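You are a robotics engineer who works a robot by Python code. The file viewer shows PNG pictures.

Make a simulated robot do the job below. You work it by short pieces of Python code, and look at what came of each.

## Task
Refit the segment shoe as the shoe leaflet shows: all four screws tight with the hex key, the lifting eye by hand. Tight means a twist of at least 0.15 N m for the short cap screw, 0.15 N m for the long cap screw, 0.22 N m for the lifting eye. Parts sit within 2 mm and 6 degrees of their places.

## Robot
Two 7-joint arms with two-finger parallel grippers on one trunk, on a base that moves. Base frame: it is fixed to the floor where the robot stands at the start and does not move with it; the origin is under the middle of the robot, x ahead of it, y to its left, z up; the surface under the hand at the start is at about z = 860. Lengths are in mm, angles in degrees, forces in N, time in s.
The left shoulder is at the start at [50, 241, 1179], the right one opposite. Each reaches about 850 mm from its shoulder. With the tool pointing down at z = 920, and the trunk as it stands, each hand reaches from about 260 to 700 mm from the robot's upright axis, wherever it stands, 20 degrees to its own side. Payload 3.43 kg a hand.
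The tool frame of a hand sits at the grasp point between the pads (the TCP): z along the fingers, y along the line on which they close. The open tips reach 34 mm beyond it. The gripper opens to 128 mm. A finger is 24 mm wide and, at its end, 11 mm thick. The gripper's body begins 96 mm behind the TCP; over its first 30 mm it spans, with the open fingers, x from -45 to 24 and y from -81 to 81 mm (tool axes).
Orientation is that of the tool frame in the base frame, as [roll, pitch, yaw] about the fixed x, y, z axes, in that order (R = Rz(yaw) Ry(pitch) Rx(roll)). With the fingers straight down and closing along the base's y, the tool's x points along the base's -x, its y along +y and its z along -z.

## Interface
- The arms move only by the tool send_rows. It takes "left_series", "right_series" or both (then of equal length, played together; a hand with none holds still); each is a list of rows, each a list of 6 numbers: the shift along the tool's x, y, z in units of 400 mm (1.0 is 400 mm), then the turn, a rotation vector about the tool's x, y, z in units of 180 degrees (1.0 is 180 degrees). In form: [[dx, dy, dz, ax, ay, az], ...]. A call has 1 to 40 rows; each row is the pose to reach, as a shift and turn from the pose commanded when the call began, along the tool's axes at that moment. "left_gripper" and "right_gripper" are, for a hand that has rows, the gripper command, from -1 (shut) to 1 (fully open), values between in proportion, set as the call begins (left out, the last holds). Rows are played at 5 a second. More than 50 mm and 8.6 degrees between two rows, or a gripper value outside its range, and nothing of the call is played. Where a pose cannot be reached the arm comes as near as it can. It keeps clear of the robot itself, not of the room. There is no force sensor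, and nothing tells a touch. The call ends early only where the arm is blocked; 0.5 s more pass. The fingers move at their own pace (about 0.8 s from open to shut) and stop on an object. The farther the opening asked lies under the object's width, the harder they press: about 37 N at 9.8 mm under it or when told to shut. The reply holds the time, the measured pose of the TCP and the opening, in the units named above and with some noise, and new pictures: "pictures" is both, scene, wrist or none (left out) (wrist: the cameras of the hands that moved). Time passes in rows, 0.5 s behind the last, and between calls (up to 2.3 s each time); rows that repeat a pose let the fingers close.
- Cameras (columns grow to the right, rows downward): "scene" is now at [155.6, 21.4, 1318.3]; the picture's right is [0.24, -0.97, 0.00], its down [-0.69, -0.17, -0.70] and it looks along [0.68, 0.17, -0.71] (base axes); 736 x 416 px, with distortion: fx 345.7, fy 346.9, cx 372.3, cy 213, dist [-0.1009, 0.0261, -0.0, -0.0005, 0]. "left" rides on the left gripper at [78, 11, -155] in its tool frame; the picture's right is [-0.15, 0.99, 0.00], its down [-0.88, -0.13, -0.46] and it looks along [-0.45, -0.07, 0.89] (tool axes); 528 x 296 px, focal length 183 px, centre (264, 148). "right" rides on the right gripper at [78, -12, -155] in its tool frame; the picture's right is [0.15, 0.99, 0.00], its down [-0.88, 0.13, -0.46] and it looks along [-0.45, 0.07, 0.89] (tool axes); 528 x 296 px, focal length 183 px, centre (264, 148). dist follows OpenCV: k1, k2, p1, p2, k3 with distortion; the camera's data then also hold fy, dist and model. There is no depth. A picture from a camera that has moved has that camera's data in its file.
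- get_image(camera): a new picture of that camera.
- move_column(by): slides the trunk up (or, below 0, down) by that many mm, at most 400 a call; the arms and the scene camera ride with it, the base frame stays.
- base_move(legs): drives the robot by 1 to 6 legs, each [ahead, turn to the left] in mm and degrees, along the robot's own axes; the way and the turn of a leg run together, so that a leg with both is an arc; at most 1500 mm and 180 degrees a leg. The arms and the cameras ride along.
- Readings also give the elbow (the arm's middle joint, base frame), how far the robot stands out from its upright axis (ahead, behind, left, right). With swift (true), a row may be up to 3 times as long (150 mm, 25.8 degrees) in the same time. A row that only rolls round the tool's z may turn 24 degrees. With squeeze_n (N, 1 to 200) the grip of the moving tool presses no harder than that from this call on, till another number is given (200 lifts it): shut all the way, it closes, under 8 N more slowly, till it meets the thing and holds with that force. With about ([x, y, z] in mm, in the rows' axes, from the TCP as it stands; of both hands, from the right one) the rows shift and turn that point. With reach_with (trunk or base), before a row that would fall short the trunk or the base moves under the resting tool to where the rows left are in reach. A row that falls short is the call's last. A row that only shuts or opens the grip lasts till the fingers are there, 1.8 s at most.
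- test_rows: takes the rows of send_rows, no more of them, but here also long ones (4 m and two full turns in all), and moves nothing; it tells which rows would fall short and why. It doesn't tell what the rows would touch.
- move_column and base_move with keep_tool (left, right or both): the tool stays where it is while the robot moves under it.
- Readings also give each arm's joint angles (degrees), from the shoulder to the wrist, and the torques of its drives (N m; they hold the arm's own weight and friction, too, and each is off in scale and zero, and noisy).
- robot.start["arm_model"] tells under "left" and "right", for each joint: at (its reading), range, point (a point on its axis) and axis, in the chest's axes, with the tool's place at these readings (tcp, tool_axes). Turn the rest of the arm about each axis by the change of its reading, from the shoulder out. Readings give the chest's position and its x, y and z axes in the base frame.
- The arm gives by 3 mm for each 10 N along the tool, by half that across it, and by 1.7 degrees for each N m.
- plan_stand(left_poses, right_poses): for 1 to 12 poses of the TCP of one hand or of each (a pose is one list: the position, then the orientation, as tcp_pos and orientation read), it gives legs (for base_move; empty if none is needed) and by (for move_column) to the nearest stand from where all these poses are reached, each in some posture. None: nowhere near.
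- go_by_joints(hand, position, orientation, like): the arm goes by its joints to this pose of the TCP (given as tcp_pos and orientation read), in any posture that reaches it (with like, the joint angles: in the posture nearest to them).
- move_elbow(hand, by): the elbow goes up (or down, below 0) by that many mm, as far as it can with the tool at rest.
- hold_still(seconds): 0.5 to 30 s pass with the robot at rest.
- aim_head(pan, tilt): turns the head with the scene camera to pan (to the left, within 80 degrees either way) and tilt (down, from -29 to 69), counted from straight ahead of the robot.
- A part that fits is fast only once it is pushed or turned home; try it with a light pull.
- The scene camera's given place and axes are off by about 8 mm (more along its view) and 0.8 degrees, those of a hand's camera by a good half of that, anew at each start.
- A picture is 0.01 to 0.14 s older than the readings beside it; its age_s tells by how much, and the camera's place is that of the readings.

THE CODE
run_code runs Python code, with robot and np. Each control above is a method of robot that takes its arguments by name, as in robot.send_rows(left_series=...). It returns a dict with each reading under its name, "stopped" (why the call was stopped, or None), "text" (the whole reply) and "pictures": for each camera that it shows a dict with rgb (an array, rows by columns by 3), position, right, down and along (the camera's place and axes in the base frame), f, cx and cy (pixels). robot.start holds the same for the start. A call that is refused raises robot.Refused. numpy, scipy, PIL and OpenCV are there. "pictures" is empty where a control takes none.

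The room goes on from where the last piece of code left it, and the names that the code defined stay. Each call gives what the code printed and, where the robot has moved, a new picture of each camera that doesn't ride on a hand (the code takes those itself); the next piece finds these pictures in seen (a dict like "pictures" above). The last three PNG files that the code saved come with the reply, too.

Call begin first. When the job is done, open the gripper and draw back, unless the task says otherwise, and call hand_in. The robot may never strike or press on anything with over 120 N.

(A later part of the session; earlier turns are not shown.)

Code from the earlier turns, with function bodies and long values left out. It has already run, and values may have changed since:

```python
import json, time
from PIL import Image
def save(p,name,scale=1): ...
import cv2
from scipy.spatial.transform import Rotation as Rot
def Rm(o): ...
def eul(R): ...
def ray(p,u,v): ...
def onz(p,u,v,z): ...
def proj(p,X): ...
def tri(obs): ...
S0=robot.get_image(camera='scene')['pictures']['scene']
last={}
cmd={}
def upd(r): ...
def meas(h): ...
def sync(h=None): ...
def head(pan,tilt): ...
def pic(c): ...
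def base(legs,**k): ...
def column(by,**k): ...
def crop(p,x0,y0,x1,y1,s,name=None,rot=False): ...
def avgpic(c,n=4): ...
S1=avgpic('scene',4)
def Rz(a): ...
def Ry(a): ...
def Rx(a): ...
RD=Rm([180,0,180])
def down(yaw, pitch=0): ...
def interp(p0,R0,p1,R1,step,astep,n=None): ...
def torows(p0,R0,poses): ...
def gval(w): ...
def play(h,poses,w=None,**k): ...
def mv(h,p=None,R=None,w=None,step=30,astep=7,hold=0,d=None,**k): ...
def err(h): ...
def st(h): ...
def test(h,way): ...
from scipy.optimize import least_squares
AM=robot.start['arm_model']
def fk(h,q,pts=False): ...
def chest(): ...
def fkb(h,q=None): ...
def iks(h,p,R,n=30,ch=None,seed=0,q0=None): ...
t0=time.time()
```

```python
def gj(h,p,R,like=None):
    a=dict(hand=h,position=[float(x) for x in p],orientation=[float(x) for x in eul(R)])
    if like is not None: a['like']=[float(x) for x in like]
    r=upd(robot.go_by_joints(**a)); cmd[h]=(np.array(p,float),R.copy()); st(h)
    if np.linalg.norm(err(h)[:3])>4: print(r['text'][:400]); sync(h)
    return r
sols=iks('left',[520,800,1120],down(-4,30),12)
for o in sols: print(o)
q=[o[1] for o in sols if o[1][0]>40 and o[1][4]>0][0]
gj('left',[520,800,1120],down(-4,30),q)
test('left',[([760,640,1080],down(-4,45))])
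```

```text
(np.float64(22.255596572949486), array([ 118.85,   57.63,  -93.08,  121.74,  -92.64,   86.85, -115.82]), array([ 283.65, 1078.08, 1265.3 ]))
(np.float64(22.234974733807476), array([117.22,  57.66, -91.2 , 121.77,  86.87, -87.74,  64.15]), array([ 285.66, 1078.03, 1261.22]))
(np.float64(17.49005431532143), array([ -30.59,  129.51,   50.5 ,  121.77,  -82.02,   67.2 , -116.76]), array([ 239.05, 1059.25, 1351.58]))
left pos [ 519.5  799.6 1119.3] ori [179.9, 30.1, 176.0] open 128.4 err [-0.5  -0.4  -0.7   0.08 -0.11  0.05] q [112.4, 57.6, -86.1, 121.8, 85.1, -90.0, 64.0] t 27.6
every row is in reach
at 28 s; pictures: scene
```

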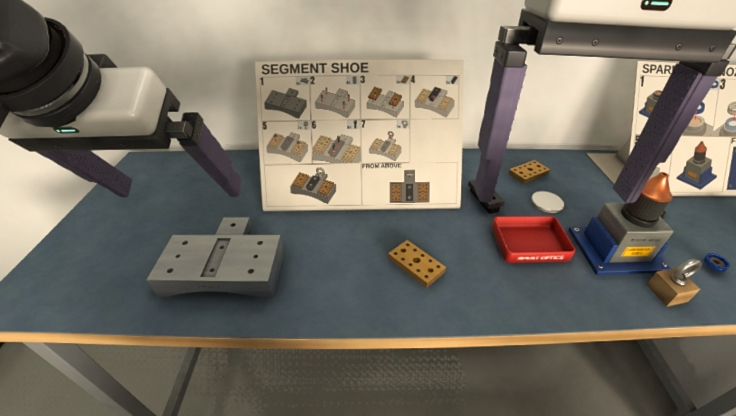

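```python
mv('left',[765,650,1085],down(-4,50)); st('left')
L1=avgpic('left',4)
crop(L1,0,0,528,296,2.8,'a.png',rot=True)
```

```text
left pos [ 765.2  649.3 1083.6] ori [179.9, 50.0, 176.3] open 128.4 err [ 0.2  -0.7  -1.4   0.06 -0.    0.38] q [98.9, 19.4, -94.7, 72.9, 55.1, -63.5, 63.8] t 30.1
at 30 s; pictures: scene, a.png
```

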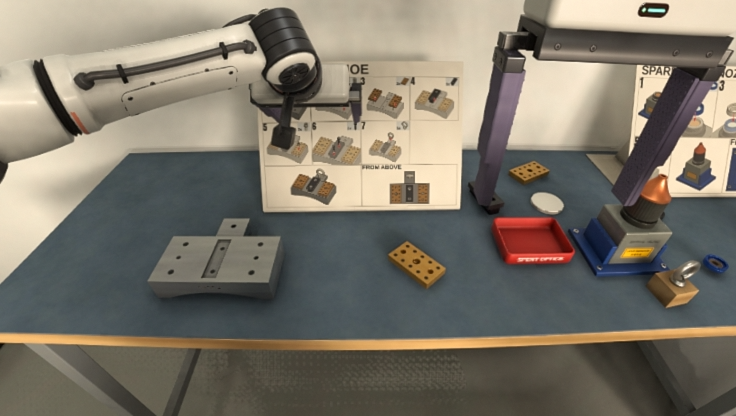

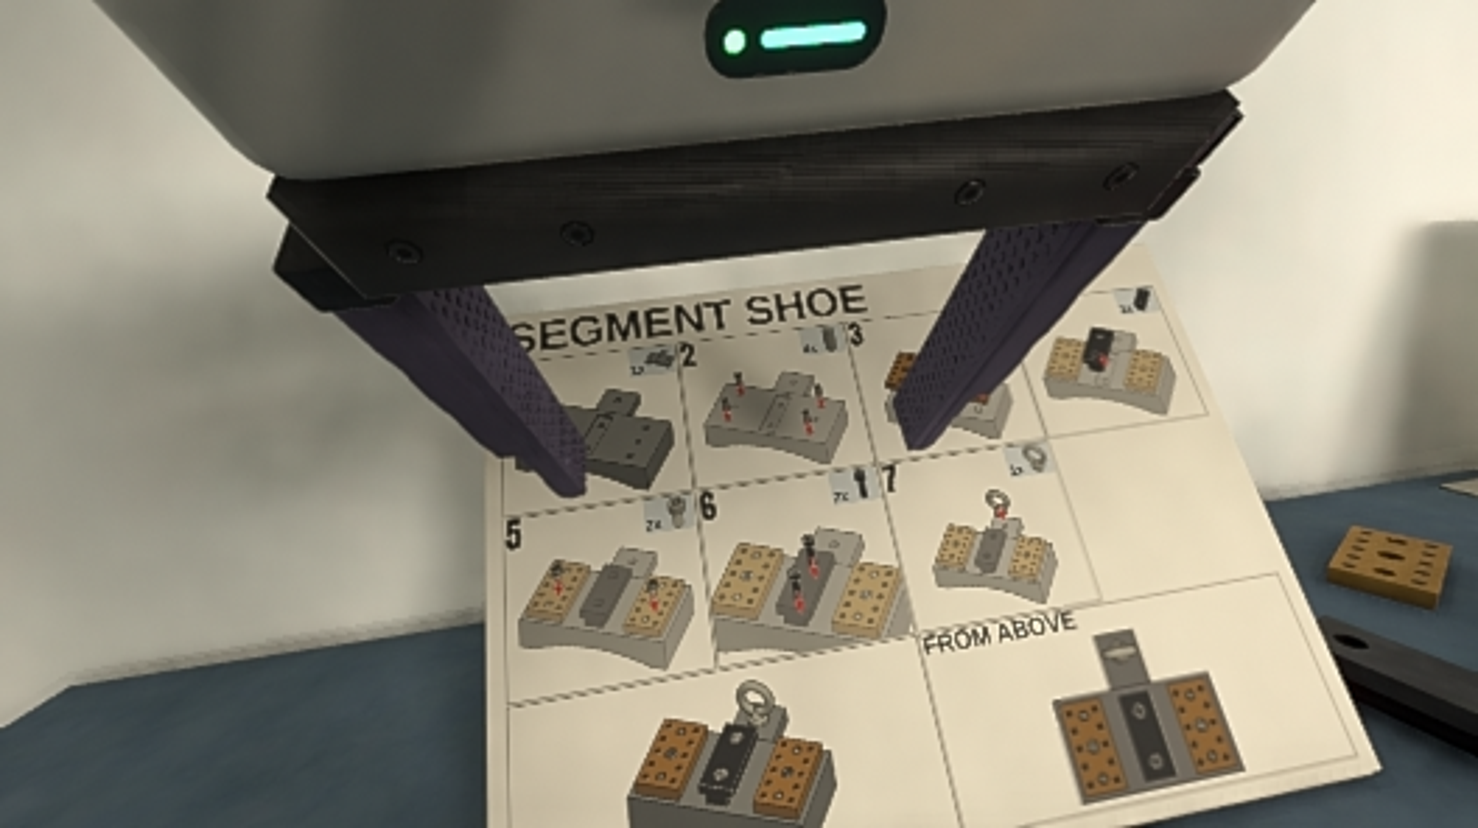

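```python
mv('left',[520,830,1080],down(-4,0)); st('left')
test('left',[([430,830,1060],down(-4,-35))])
mv('left',[440,830,1070],down(-4,-25)); st('left')
L2=pic('left'); crop(L2,0,0,528,296,2.5,'a.png',rot=True)
```

```text
left pos [ 519.8  829.3 1079.8] ori [-180.0, -0.3, 176.1] open 128.4 err [-0.2  -0.7  -0.2   0.02  0.3   0.1 ] q [106.0, 49.9, -87.9, 96.5, 102.3, -103.0, 48.3] t 33.0
every row is in reach
left pos [ 439.6  829.2 1066.9] ori [-179.9, -24.8, 176.1] open 128.4 err [-0.4  -0.8  -3.1  -0.1  -0.19  0.14] q [112.4, 47.1, -102.8, 93.8, 123.8, -109.8, 49.2] t 34.7
at 35 s; pictures: scene, a.png
```

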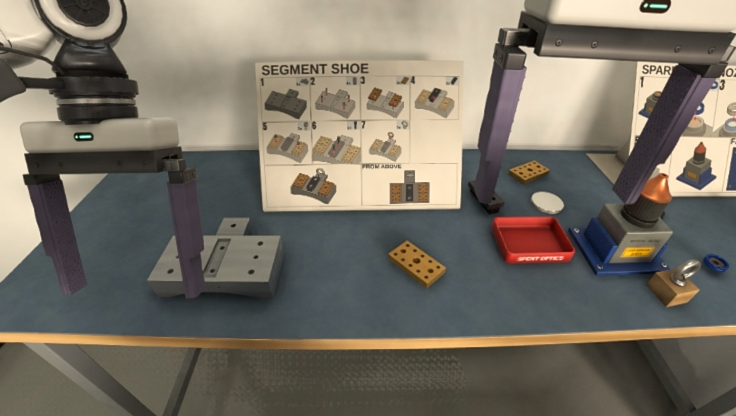

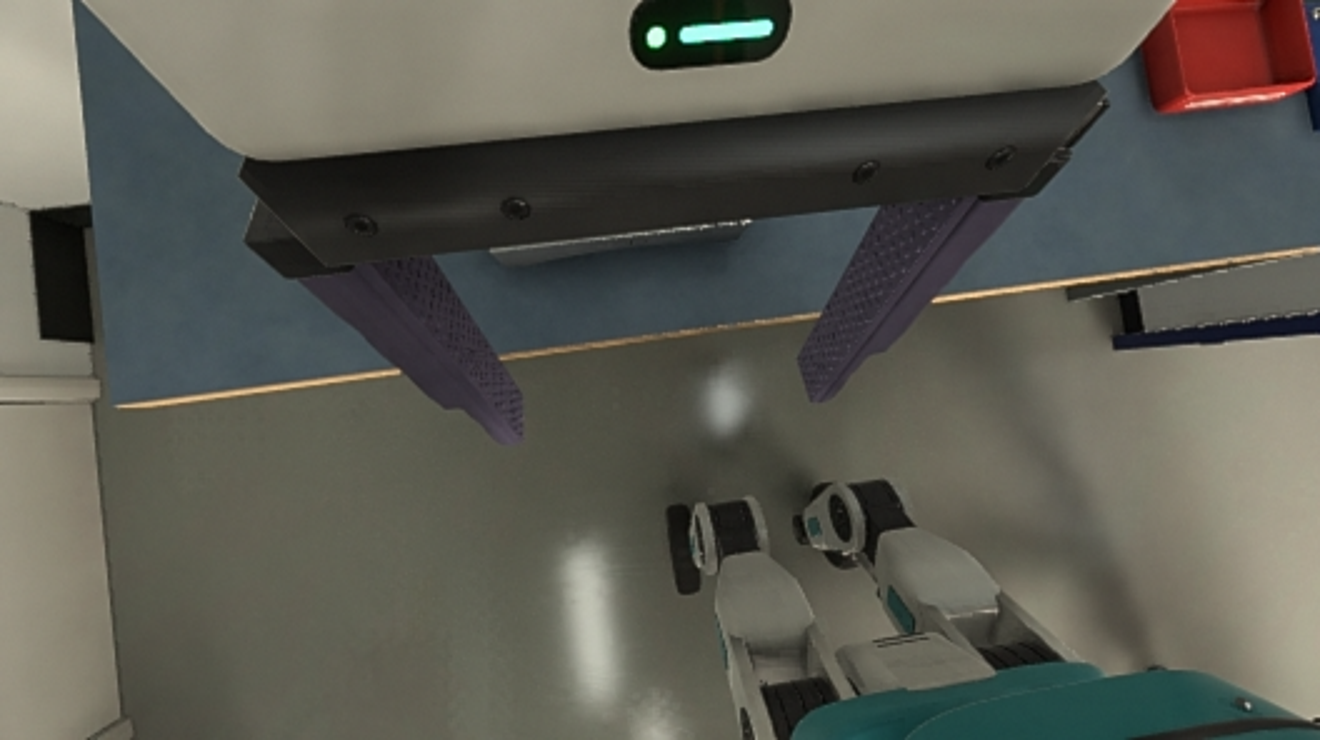

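```python
def hold(s=0.5): return upd(robot.hold_still(seconds=s))
mv('left',[590,840,975],down(-4,0)); st('left')
ims=[]
for i in range(8):
    hold(0.5); p=pic('left'); ims.append(p)
    g=[cv2.cvtColor(np.asarray(x['rgb']).astype('uint8'),cv2.COLOR_RGB2GRAY).astype('float32')[30:170,190:330] for x in (ims[0],p)]
    W=np.eye(2,3,dtype='float32'); _,W=cv2.findTransformECC(g[0],g[1],W,cv2.MOTION_TRANSLATION)
    print(last['t'],err('left'),last['chest position'],last['robot x, y, heading'],p['position'],W[:,2],fkb('left')[0],last['left_joint torques'])
crop(p,0,0,528,296,2.8,'a.png',rot=True)
```

```text
left pos [590.4 838.5 974.3] ori [-179.9, -0.2, 176.1] open 128.4 err [ 0.4  -1.5  -0.7  -0.09  0.21  0.1 ] q [102.0, 43.3, -104.5, 81.6, 99.7, -85.2, 36.8] t 36.5
37.0 [-0.1  -1.7  -1.1  -0.09  0.11  0.1 ] [37.8, 602.7, 1186.9] [41.9, 602.1, -4.0] [ 514.8  855.6 1129.2] [ 0. -0.] [589.95 840.91 973.64] [13.69, -0.64, 5.35, -0.77, -0.04, 0.02, 0.15]
37.5 [-0.1  -1.6  -1.   -0.09  0.11  0.1 ] [37.7, 602.7, 1187.0] [41.9, 602.1, -4.0] [ 514.8  855.7 1129.3] [-0.02 -0.01] [589.85 840.91 973.74] [13.19, -0.93, 5.21, -0.8, -0.07, 0.04, 0.14]
38.0 [-0.1  -1.6  -1.   -0.09  0.11  0.1 ] [37.7, 602.7, 1187.0] [41.9, 602.1, -4.0] [ 514.8  855.7 1129.3] [-0.01  0.03] [589.85 840.91 973.74] [13.16, -1.13, 5.3, -0.71, -0.08, 0.07, 0.14]
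38.5 [-0.1  -1.7  -1.   -0.09  0.21  0.1 ] [37.7, 602.7, 1187.0] [41.9, 602.1, -4.0] [ 514.8  855.6 1129.3] [0.02 0.04] [589.85 840.91 973.74] [13.4, -1.12, 5.34, -0.64, -0.06, 0.06, 0.15]
39.1 [-0.1  -1.7  -1.   -0.09  0.21  0.1 ] [37.7, 602.7, 1187.0] [41.9, 602.1, -4.0] [ 514.8  855.6 1129.3] [0.   0.04] [589.85 840.91 973.74] [13.29, -0.87, 5.2, -0.75, -0.05, 0.05, 0.15]
39.6 [-0.1  -1.7  -1.   -0.09  0.21  0.1 ] [37.7, 602.7, 1187.0] [41.9, 602.1, -4.0] [ 514.8  855.6 1129.3] [0.   0.02] [589.85 840.91 973.74] [13.32, -0.92, 5.41, -0.6, -0.06, 0.07, 0.16]
40.1 [-0.1  -1.7  -1.   -0.09  0.21  0.1 ] [37.7, 602.7, 1187.0] [41.9, 602.1, -4.0] [ 514.8  855.6 1129.3] [0.02 0.03] [589.85 840.91 973.74] [13.28, -1.06, 5.23, -0.8, -0.07, 0.05, 0.17]
40.6 [-0.1  -1.7  -1.   -0.09  0.21  0.1 ] [37.7, 602.7, 1187.0] [41.9, 602.1, -4.0] [ 514.8  855.6 1129.3] [-0.    0.05] [589.85 840.91 973.74] [13.23, -0.96, 5.48, -0.65, -0.08, 0.07, 0.16]
at 41 s; pictures: scene, a.png
```

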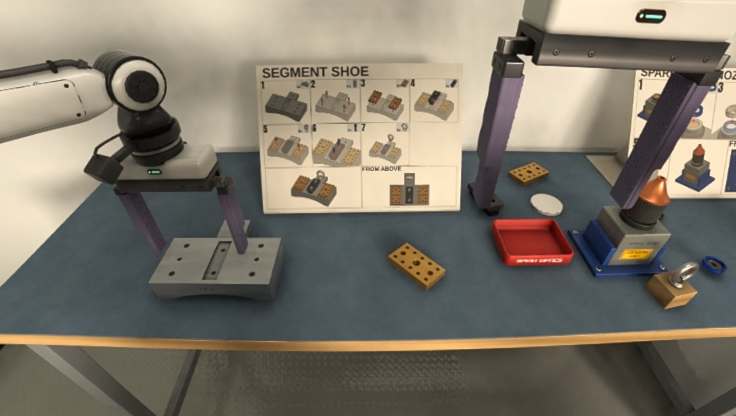

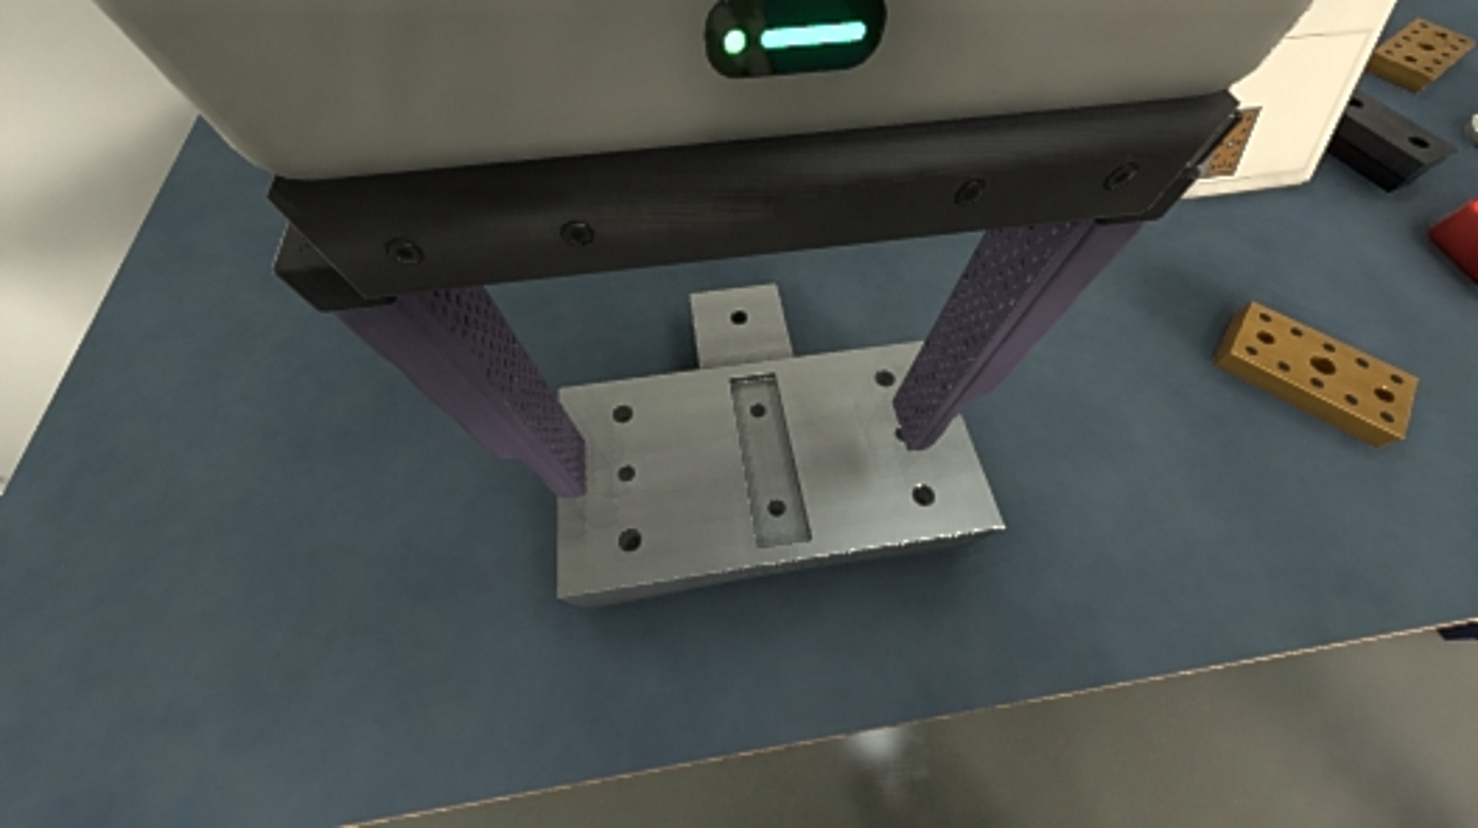

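```python
def snap(h,n=2):
    ps=[robot.get_image(camera=h)['pictures'][h] for i in range(n)]
    p=dict(ps[-1]); p['rgb']=np.mean([np.asarray(q['rgb'],float) for q in ps],0)
    if h!='scene':
        p['hand']=h; p['mp'],p['mR']=meas(h); p['cp'],p['cR']=cmd[h][0].copy(),cmd[h][1].copy(); p['open']=last[h+'_opening']
    p['q']={k:list(last[k+'_joint angles']) for k in('left','right')}; p['t']=last['t']; p['base']=list(last['robot x, y, heading'])
    return p
def r2p(X,Y,s=2.8): return 528-X/s-0.5,296-Y/s-0.5
V=[snap('left')]
views=[([560,840,990],down(-4,0)),([600,830,1000],down(-40,0)),([610,820,990],down(-75,5)),([600,850,990],down(-40,20)),([620,840,990],down(-4,30)),([640,850,985],down(-4,15)),([610,860,990],down(30,20)),([590,850,990],down(65,5)),([580,850,1000],down(30,0)),([590,810,1000],down(-4,10)@Rx(15)),([590,880,1000],down(-4,10)@Rx(-15)),([580,840,1050],down(-4,5))]
test('left',views)
```

```text
every row is in reach
at 41 s; pictures: scene
```

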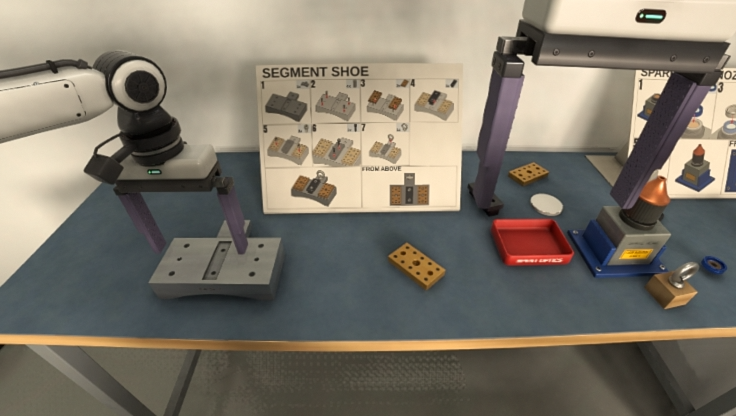

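```python
def sheet(ims,name,cols=3):
    w=max(i.width for i in ims);h=max(i.height for i in ims);rows=(len(ims)+cols-1)//cols
    S=Image.new('RGB',(w*cols,h*rows))
    for k,i in enumerate(ims): S.paste(i,((k%cols)*w,(k//cols)*h))
    S.save(name)
for p,R in views:
    mv('left',p,R); hold(0.6); V.append(snap('left')); print(err('left'),last['chest position'])
sheet([crop(v,100,0,430,220,1.2,rot=True) for v in V],'a.png',4)
X,e=tri([(V[0],*r2p(630,540)),(S1,135+275/8-.5,205+521/8-.5)]); print(X,e)
X,e=tri([(V[0],*r2p(739,317)),(S1,135+780/8-.5,205+156/8-.5)]); print(X,e)
```

```text
[ 2.    0.1  -1.4  -0.09  0.21  0.1 ] [37.7, 602.7, 1187.0]
[-0.2   0.4  -1.4  -0.08  0.06  0.1 ] [37.9, 601.0, 1186.2]
[-0.5  -1.2  -1.    0.05 -0.19  0.32] [37.5, 601.5, 1182.0]
[ 0.   -1.   -0.3  -0.07  0.06  0.07] [37.4, 600.4, 1186.2]
[ 1.1   0.2  -0.6  -0.25  0.12 -0.15] [38.8, 601.5, 1184.1]
[ 0.8   0.1  -1.2  -0.02 -0.3  -0.  ] [39.4, 601.2, 1180.6]
[ 1.2  -0.1  -0.1  -0.29 -0.05  0.1 ] [38.5, 601.8, 1186.0]
[ 0.7  -0.6   0.8   0.1  -0.26  0.08] [38.5, 601.8, 1185.7]
[-0.1  -1.2  -0.2  -0.14  0.04  0.1 ] [38.1, 601.8, 1183.2]
[ 0.8  -1.    0.6  -0.02 -0.3   0.2 ] [38.6, 601.9, 1178.7]
[ 0.2   0.5   1.5   0.09 -0.11  0.12] [38.7, 601.9, 1178.1]
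[-0.9  -0.3  -0.6   0.1  -0.01  0.01] [38.6, 601.9, 1178.1]
[571.61 888.36 917.72] [[0.6, -0.7], [0.6, -0.4]]
[683.16 816.73 908.21] [[-0.3, 1.2], [-0.4, 0.9]]
at 65 s; pictures: scene, a.png
```

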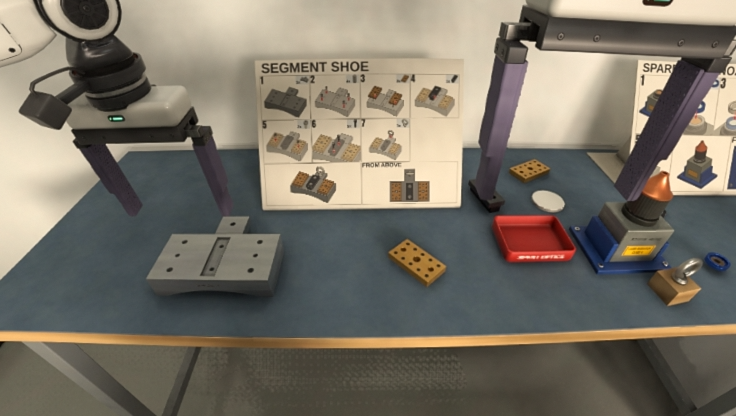

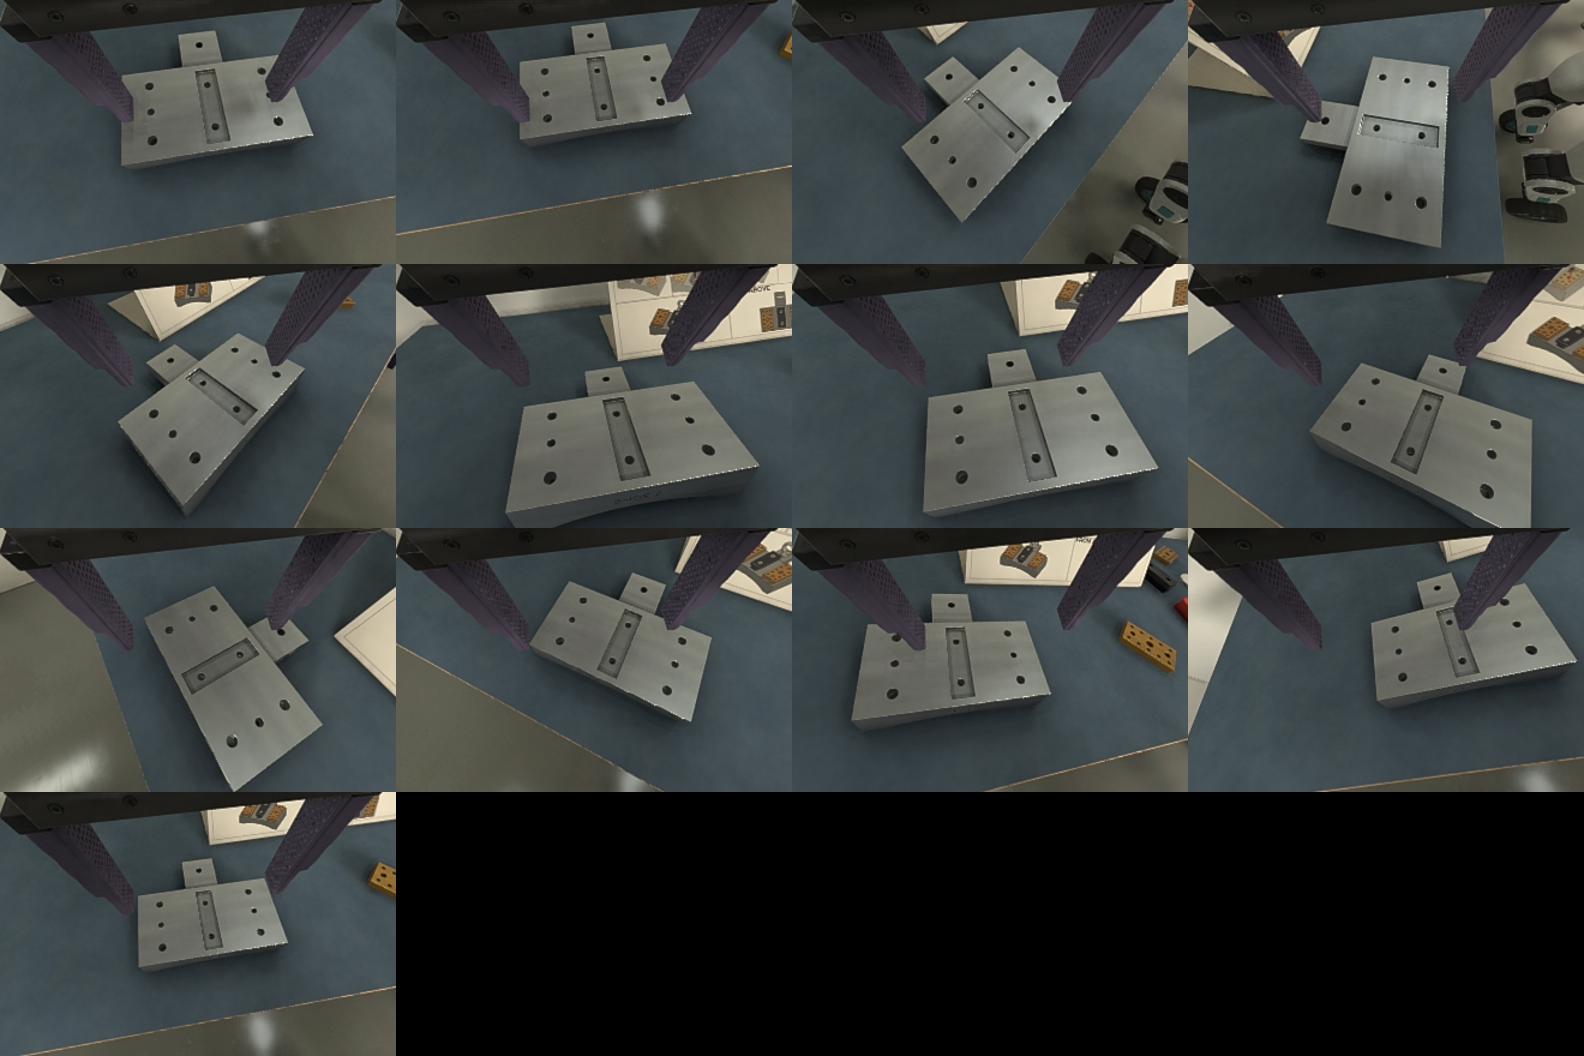

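```python
from scipy.ndimage import map_coordinates, gaussian_filter
for v in V[:5]:
    Rc=np.stack([v['right'],v['down'],v['along']],1)
    print(v['mR'].T@(v['position']-v['mp']),(v['mR'].T@Rc).T.round(4).ravel().tolist())
def gray(p): return np.asarray(p['rgb'],float)@[.3,.55,.15]
def samp(g,uv): return map_coordinates(g,[uv[...,1],uv[...,0]],order=3,mode='nearest',prefilter=True)
def circfit(p,c,r,search=3.0,sign=1,ret=False,g=None,rfree=True):
    # dark disc (sign=1) of radius r on a level plane; returns centre in the plane z=c[2]
    g=gray(p) if g is None else g
    c=np.array(c,float);uv=proj(p,c)
    if not(6<uv[0]<g.shape[1]-6 and 6<uv[1]<g.shape[0]-6): return None
    res=.2;n=int((r+search+3)/res);ax=np.arange(-n,n+1)*res
    XX,YY=np.meshgrid(ax,ax,indexing='ij')
    P=np.stack([XX.ravel()+c[0],YY.ravel()+c[1],np.full(XX.size,c[2])],1)
    I=samp(g,proj(p,P)).reshape(XX.shape)*sign
    m=int((r+2)/res);k=np.arange(-m,m+1)*res;rr=np.hypot(*np.meshgrid(k,k))
    ker=((rr>r+.3)&(rr<r+1.8))/((rr>r+.3)&(rr<r+1.8)).sum()-(rr<r-.3)/(rr<r-.3).sum()
    sc=cv2.filter2D(I.astype('float32'),-1,ker.astype('float32'));sc[np.hypot(XX,YY)>search]=-1e9
    i,j=np.unravel_index(sc.argmax(),sc.shape);cx,cy,R_=ax[i],ax[j],r
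    th=np.linspace(0,2*np.pi,48,endpoint=False)
    for it in range(2):
        rs=np.arange(-1.5,1.51,.1)+R_
        px=cx+np.outer(np.cos(th),rs);py=cy+np.outer(np.sin(th),rs)
        pr=map_coordinates(I,[px/res+n,py/res+n],order=1,mode='nearest')
        d=np.gradient(pr,axis=1);w=np.clip(d,0,None)**3+1e-9
        e=(w*rs).sum(1)/w.sum(1);ex=cx+e*np.cos(th);ey=cy+e*np.sin(th)
        f=least_squares(lambda x:np.hypot(ex-x[0],ey-x[1])-(x[2] if rfree else r),[cx,cy,R_],loss='cauchy',f_scale=.15)
        cx,cy,R_=f.x
    return dict(c=c+[cx,cy,0],r=R_,rms=np.sqrt(np.mean(f.fun**2)),score=float(sc.max()),uv=proj(p,c+[cx,cy,0]))
names=['LF','LM','LN','RF','RM','RN','KF','KN','E']
px0=[(623,413),(627,473),(630,540),(885,378),(902,433),(923,495),(758,410),(777,508),(739,317)]
zz=[914]*6+[908,908,905]; rad=dict(zip(names,[4.2,3.3,4.2,4.2,3.3,4.2,3.3,3.3,4]))
H0={n:onz(V[0],*r2p(*q),z) for n,q,z in zip(names,px0,zz)}
obs=[]
for k,v in enumerate(V):
    for n in names:
        f=circfit(v,H0[n],rad[n],search=8)
        if f and f['score']>25 and f['rms']<.35: obs.append((k,n,f['uv']))
        if f and k in(1,3,6,8): print(k,n,f['c']-H0[n],round(f['r'],2),round(f['rms'],2),round(f['score']))
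print(len(obs))
```

```text
[  76.64   11.88 -155.05] [-0.1479, 0.9891, 0.0012, -0.8796, -0.131, -0.4574, -0.4523, -0.0686, 0.8891]
[  79.7     9.67 -155.44] [-0.1453, 0.9894, -0.0013, -0.8803, -0.13, -0.456, -0.4515, -0.0651, 0.8899]
[  74.97   11.6  -156.42] [-0.1492, 0.9888, -0.0014, -0.8813, -0.1336, -0.4534, -0.4484, -0.0663, 0.8913]
[  77.59   12.73 -154.91] [-0.1483, 0.9889, 0.0008, -0.88, -0.1316, -0.4563, -0.4511, -0.0684, 0.8898]
[  77.32   11.64 -154.37] [-0.1475, 0.9891, -0.0002, -0.8806, -0.1313, -0.4553, -0.4503, -0.0671, 0.8903]
1 LF [-3.58  1.24  0.  ] 4.6 0.1 62
1 LM [-3.38  1.42  0.  ] 3.58 0.29 67
1 LN [-3.28  0.94  0.  ] 4.71 0.17 55
1 RF [-3.33  1.11  0.  ] 4.57 0.11 80
1 RM [-3.59  0.52  0.  ] 3.54 0.15 85
1 RN [-3.31  0.63  0.  ] 4.72 0.19 89
1 KF [-3.57  1.26  0.  ] 3.49 0.11 71
1 KN [-2.95  1.1   0.  ] 3.7 0.14 57
1 E [-3.72  1.28  0.  ] 4.35 0.22 74
3 LF [-1.78  2.84  0.  ] 4.73 0.15 60
3 LM [-1.56  3.79  0.  ] 3.08 0.29 65
3 LN [-1.69  2.61  0.  ] 4.76 0.21 70
3 RF [-1.85  3.04  0.  ] 4.63 0.1 100
3 RM [-2.12  2.36  0.  ] 3.57 0.11 114
3 RN [-2.04  2.58  0.  ] 4.61 0.17 109
3 KF [-2.41  2.56  0.  ] 3.75 0.11 98
3 KN [-2.19  2.45  0.  ] 3.78 0.17 97
3 E [-1.85  3.2   0.  ] 4.54 0.18 81
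6 LF [0.77 1.73 0.  ] 4.71 0.24 65
6 LM [1.09 1.89 0.  ] 3.78 0.17 63
6 LN [1.17 1.48 0.  ] 4.85 0.08 49
6 RF [0.98 1.63 0.  ] 4.66 0.14 83
6 RM [0.87 1.1  0.  ] 3.72 0.13 100
6 RN [1.03 1.27 0.  ] 4.8 0.16 96
6 KF [0.78 1.57 0.  ] 3.69 0.22 66
6 KN [1.19 1.45 0.  ] 3.82 0.08 75
6 E [0.51 1.77 0.  ] 4.41 0.13 86
8 LF [3.07 2.48 0.  ] 4.67 0.21 56
8 LM [3.03 2.48 0.  ] 3.55 0.17 56
8 LN [3.02 2.21 0.  ] 4.71 0.17 45
8 RF [3.16 2.12 0.  ] 4.83 0.17 66
8 RM [2.92 1.47 0.  ] 3.82 0.17 84
8 RN [2.71 1.8  0.  ] 4.84 0.26 68
8 KF [2.73 2.56 0.  ] 3.8 0.08 45
8 KN [3.08 2.62 0.  ] 3.86 0.09 35
8 E [3.38 1.99 0.  ] 4.43 0.22 69
116
at 65 s; pictures: none, as the robot has not moved
```

```python
def orth(M):
    U,_,Vt=np.linalg.svd(M); return U@Vt
NOM={}
for h in ['left','right']:
    s=1 if h=='left' else -1
    r0=robot.get_image(camera=h)['pictures'][h]
    NOM[h]=None
Rn=orth(np.mean([v['mR'].T@np.stack([v['right'],v['down'],v['along']],1) for v in V],0))
tn=np.mean([v['mR'].T@(v['position']-v['mp']) for v in V],0); print(tn,Rn.T.round(4))
NOM['left']=(np.array([78.,11.5,-155]),Rn)
def campose(v,src):
    t,R=NOM[v['hand']]
    if src=='pic': return np.array(v['position'],float),orth(np.stack([v['right'],v['down'],v['along']],1))
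    p,Q=(v['mp'],v['mR']) if src=='meas' else (v['cp'],v['cR'])
    return p+Q@t,Q@R
def ba(V,obs,src,X0,sp=.7,sr=.15,free_f=False):
    nm=list(X0);nv=len(V);CP=[campose(v,src) for v in V]
    ki=np.array([o[0] for o in obs]);ni=np.array([nm.index(o[1]) for o in obs]);uv=np.array([o[2] for o in obs])
    t,Rc=NOM[V[0]['hand']]
    def un(x): return x[:6],x[6],x[7:7+3*len(nm)].reshape(-1,3),x[7+3*len(nm):].reshape(-1,6)
    def f(x):
        he,df,X,dv=un(x);Ps=[];Rs=[]
        for k in range(nv):
            P,R=CP[k];Rt=R@Rc.T;pt=P-Rt@t
            Rt2=Rot.from_rotvec(np.radians(dv[k,3:])).as_matrix()@Rt;pt2=pt+dv[k,:3]
            Ps.append(pt2+Rt2@(t+he[:3]));Rs.append(Rt2@Rot.from_rotvec(np.radians(he[3:])).as_matrix()@Rc)
        c=np.einsum('nji,nj->ni',np.array(Rs)[ki],X[ni]-np.array(Ps)[ki])
        e=(183.1+df)*c[:,:2]/c[:,2:]+[263.5,147.5]-uv
        return np.r_[e.ravel()/.15,(dv[:,:3]/sp).ravel(),(dv[:,3:]/sr).ravel(),he[:3]/5,he[3:]/.6,df/(2 if free_f else .01)]
    r=least_squares(f,np.r_[np.zeros(7),np.array([X0[n] for n in nm]).ravel(),np.zeros(6*nv)],loss='soft_l1')
    he,df,X,dv=un(r.x);sd=np.sqrt(np.diag(np.linalg.inv(r.jac.T@r.jac)))
    print(src,'cost',round(r.cost,1),'px',np.sqrt(np.mean(r.fun[:2*len(obs)]**2))*.15,'he',he,'sd',sd[:6],'df',df,'dv rms',np.sqrt((dv**2).mean(0)))
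    return he,dict(zip(nm,X)),dv
for src in ['pic','meas','cmd']:
    he,X,dv=ba(V,obs,src,H0)
    if src=='pic': print(X); print(dv)
```

```text
[  77.56   11.27 -155.3 ] [[-0.15  0.99  0.  ]
 [-0.88 -0.13 -0.46]
 [-0.45 -0.07  0.89]]
pic cost 22.2 px 0.06257971771730424 he [ 5.78  2.47 -2.83 -0.11 -0.11 -0.27] sd [1.12 0.82 1.55 0.14 0.15 0.27] df 1.4316671695469958e-05 dv rms [0.4  0.54 0.43 0.04 0.02 0.04]
{'LF': array([636.04, 891.6 , 902.57]), 'LM': array([604.09, 893.45, 902.27]), 'LN': array([572.08, 895.26, 902.44]), 'RF': array([628.23, 755.68, 902.44]), 'RM': array([596.26, 757.49, 902.34]), 'RN': array([564.22, 759.41, 902.49]), 'KF': array([626.09, 823.96, 897.47]), 'KN': array([574.11, 826.93, 897.52]), 'E': array([690.07, 820.32, 892.6 ])}
[[-0.19  0.84 -0.22  0.07  0.05  0.04]
 [ 0.71 -0.37  0.25 -0.02 -0.05 -0.03]
 [-0.63 -0.34 -0.94 -0.05  0.01  0.06]
 [ 0.07  0.08  0.11  0.   -0.03  0.01]
 [ 0.07  0.01  0.47 -0.01 -0.    0.03]
 [-0.18 -0.32 -0.86 -0.02 -0.   -0.03]
 [-0.31  0.44  0.01  0.03 -0.01 -0.03]
 [ 0.42 -0.69  0.03 -0.02  0.01 -0.06]
 [-0.66  0.17 -0.34  0.    0.01  0.01]
 [-0.09 -0.79  0.25 -0.04 -0.03 -0.06]
 [ 0.1   0.79  0.48  0.05  0.02  0.  ]
 [ 0.61  0.82  0.    0.03 -0.01  0.02]
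 [ 0.12 -0.32  0.22 -0.03  0.01  0.05]]
meas cost 25.5 px 0.06162796212382454 he [ 3.84  2.93 -5.25 -0.14 -0.06 -0.34] sd [1.27 0.81 1.57 0.14 0.15 0.28] df -1.9614444723083215e-05 dv rms [0.56 0.7  0.56 0.04 0.04 0.04]
cmd cost 22.0 px 0.06432872079083594 he [ 3.78  3.06 -2.6   0.05  0.03 -0.35] sd [1.12 0.8  1.37 0.14 0.15 0.27] df 2.056993686537852e-05 dv rms [0.25 0.33 0.53 0.04 0.05 0.05]
at 65 s; pictures: none, as the robot has not moved
```

```python
def grip(h,w,n=1,**k):
    r=play(h,[cmd[h]]*n,w,**k); return last[h+'_opening']
mv('left',[600,835,965],down(-3.3,0)); hold(.5)
F=[]
for w in [128,90,50,20,8,0]:
    grip('left',w); hold(.5); F.append(snap('left',3)); print(w,last['left_opening'])
sheet([crop(v,180,95,350,165,4.5,rot=True) for v in F],'a.png',2)
crop(F[-1],0,0,528,296,2.8,'b.png',rot=True)
```

```text
128 128.4
90 90.0
50 50.0
20 20.0
8 8.3
0 0.1
at 74 s; pictures: scene, a.png, b.png
```

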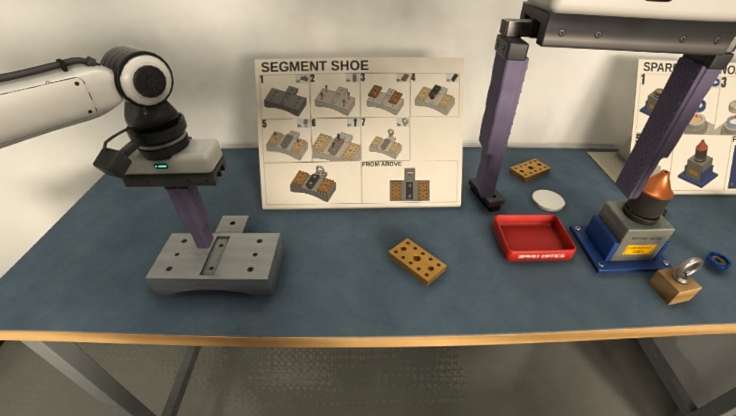

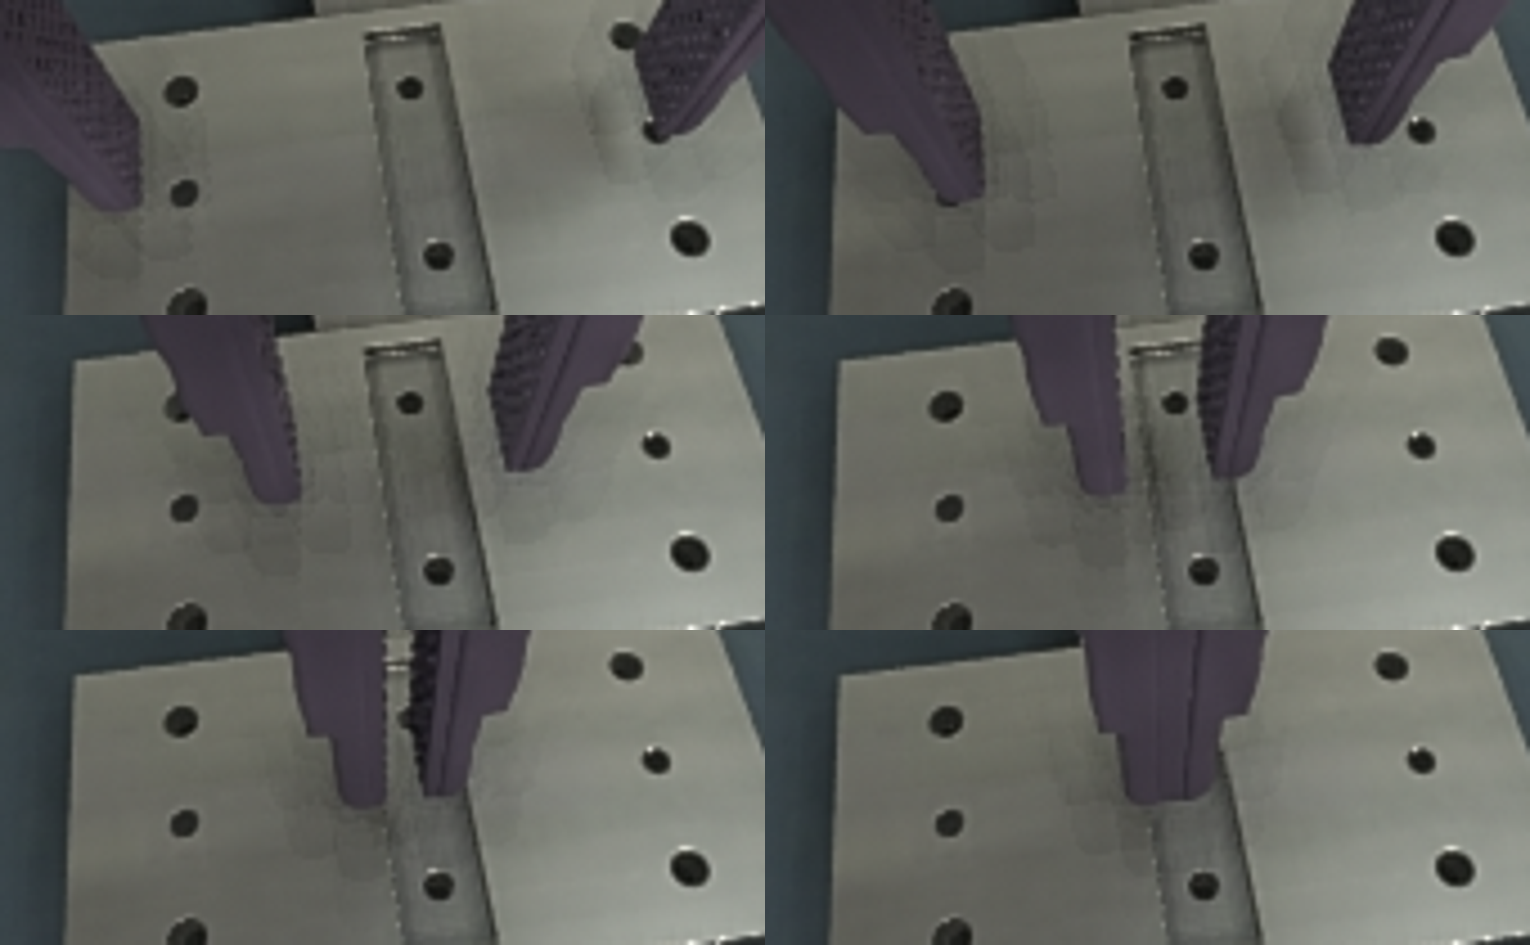

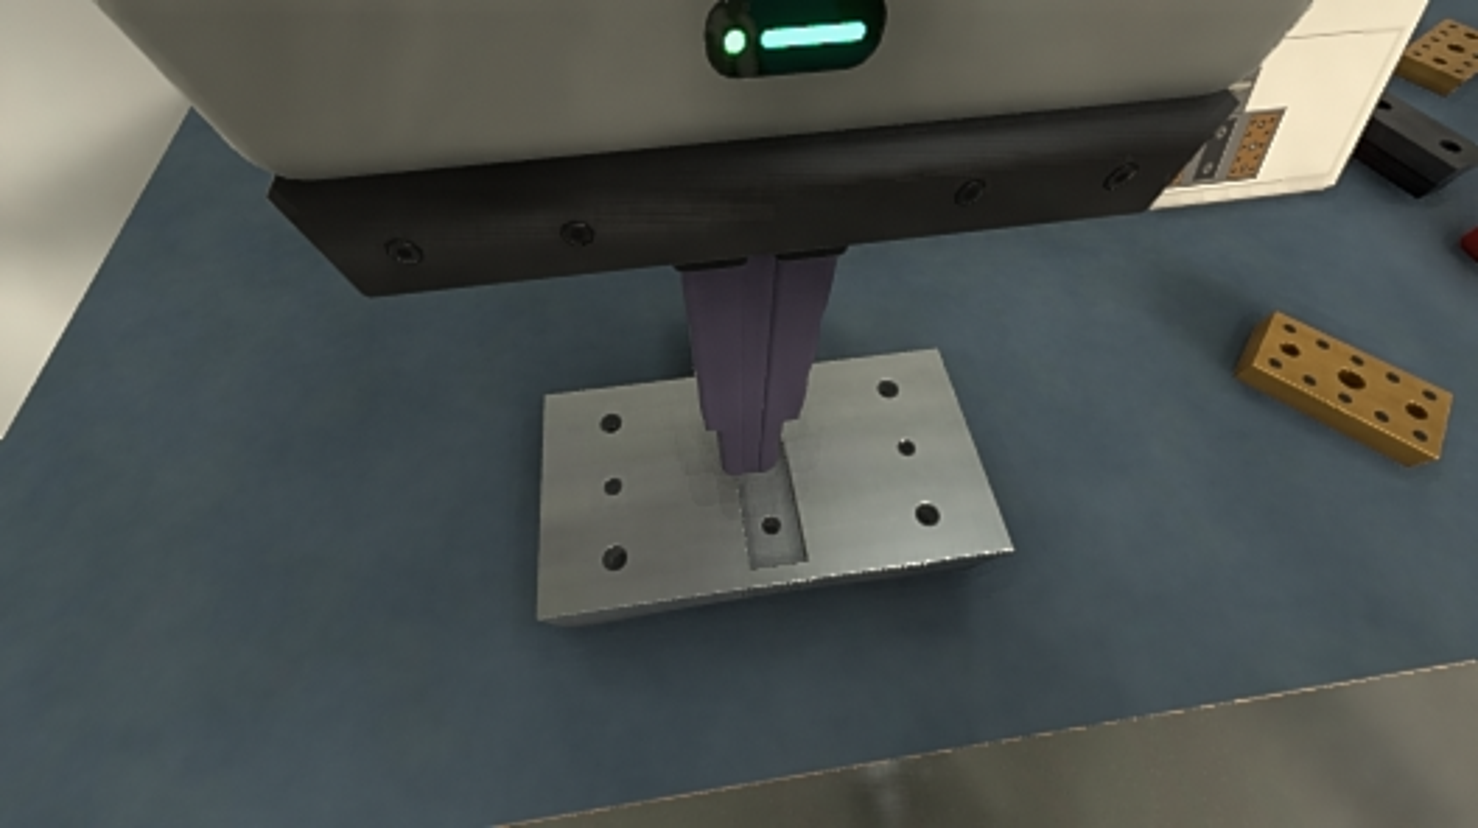

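```python
from PIL import ImageDraw
_campose=campose
def toolpose(v,wts=(.45,.2,.35)):
    t,Rc=NOM[v['hand']]
    P,R=_campose(v,'pic');Rt=R@Rc.T;pt=P-Rt@t
    w=np.array(wts)/sum(wts)
    return w[0]*v['cp']+w[1]*v['mp']+w[2]*pt,orth(w[0]*v['cR']+w[1]*v['mR']+w[2]*Rt)
def campose(v,src):
    if src!='mix': return _campose(v,src)
    t,R=NOM[v['hand']];p,Q=toolpose(v);return p+Q@t,Q@R
NOM['left']=(np.array([77.8,11.4,-155.]),Rn)
he,XL,dv=ba(V,obs,'mix',H0,sp=.35,sr=.1)
print(dv)
HE={}
def sethe(h,he):
    t,Rc=NOM[h];HE[h]=(t+he[:3],Rot.from_rotvec(np.radians(he[3:])).as_matrix()@Rc)
sethe('left',he)
def camat(v,p,Q):
    t,Rc=HE[v['hand']];R=Q@Rc;o=dict(v)
    o.update(position=p+Q@t,right=R[:,0],down=R[:,1],along=R[:,2],cx=263.5,cy=147.5,f=183.1,tp=np.array(p,float),tR=Q);return o
def cal(v,wts=(.45,.2,.35)): return camat(v,*toolpose(v,wts))
def intool(v): return camat(v,np.zeros(3),np.eye(3))
def over(p,box,s,lines=(),pts=(),rot=True,name=None,gain=1):
    x0,y0,x1,y1=[int(b) for b in box];im=crop(np.asarray(p['rgb'])*gain,x0,y0,x1,y1,s);d=ImageDraw.Draw(im)
    T=lambda X:[tuple(q) for q in (np.atleast_2d(proj(p,X))+.5-[x0,y0])*s]
    for L in lines: d.line(T(L),fill=(0,255,0),width=1)
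    for X in pts:
        for q in T(X): d.ellipse([q[0]-2,q[1]-2,q[0]+2,q[1]+2],fill=(255,0,0))
    if rot: im=im.rotate(180)
    if name: im.save(name)
    return im
def fing(w):
    out=[]
    for s in(1,-1):
        y=s*w/2
        out+=[[[12,y,-10],[12,y,34],[-12,y,34],[-12,y,-10]],[[12,y,34],[12,y+s*11,34],[12,y+s*11,10]]]
    return out
sheet([over(intool(v),(180,110,350,165),9,fing(v['open']),gain=1.5) for v in F[1:4]],'a.png',1)
print(HE['left'],XL)
```

```text
mix cost 26.7 px 0.06413009212372978 he [ 5.    3.04 -3.25 -0.02 -0.07 -0.29] sd [0.79 0.58 0.85 0.11 0.12 0.18] df 1.5417672071477353e-05 dv rms [0.22 0.33 0.31 0.04 0.02 0.02]
[[ 0.07  0.48 -0.23  0.06  0.03  0.01]
 [ 0.05 -0.56  0.04 -0.04 -0.01 -0.01]
 [-0.13 -0.21 -0.53 -0.01  0.01 -0.03]
 [ 0.03  0.36 -0.06  0.03 -0.02  0.01]
 [ 0.05 -0.16  0.23 -0.04  0.    0.01]
 [-0.03  0.   -0.37 -0.02  0.02 -0.02]
 [-0.32  0.15 -0.15  0.03 -0.01 -0.02]
 [ 0.26 -0.38  0.7  -0.06 -0.03 -0.  ]
 [-0.55  0.05 -0.05  0.    0.03  0.01]
 [-0.09 -0.15  0.07 -0.01 -0.   -0.04]
 [ 0.11  0.59  0.35  0.04 -0.01  0.03]
 [ 0.28  0.22 -0.07  0.04 -0.02  0.02]
 [ 0.04 -0.23  0.24 -0.05 -0.01  0.02]]
(array([  82.8 ,   14.44, -158.25]), array([[-0.14, -0.88, -0.45],
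       [ 0.99, -0.13, -0.06],
       [-0.  , -0.46,  0.89]])) {'LF': array([635.64, 892.08, 904.03]), 'LM': array([603.82, 893.94, 903.76]), 'LN': array([571.94, 895.75, 903.97]), 'RF': array([627.66, 756.83, 904.21]), 'RM': array([595.85, 758.65, 904.17]), 'RN': array([563.96, 760.59, 904.4 ]), 'KF': array([625.62, 824.74, 899.12]), 'KN': array([573.87, 827.72, 899.25]), 'E': array([689.3 , 821.08, 894.21])}
at 74 s; pictures: a.png
```

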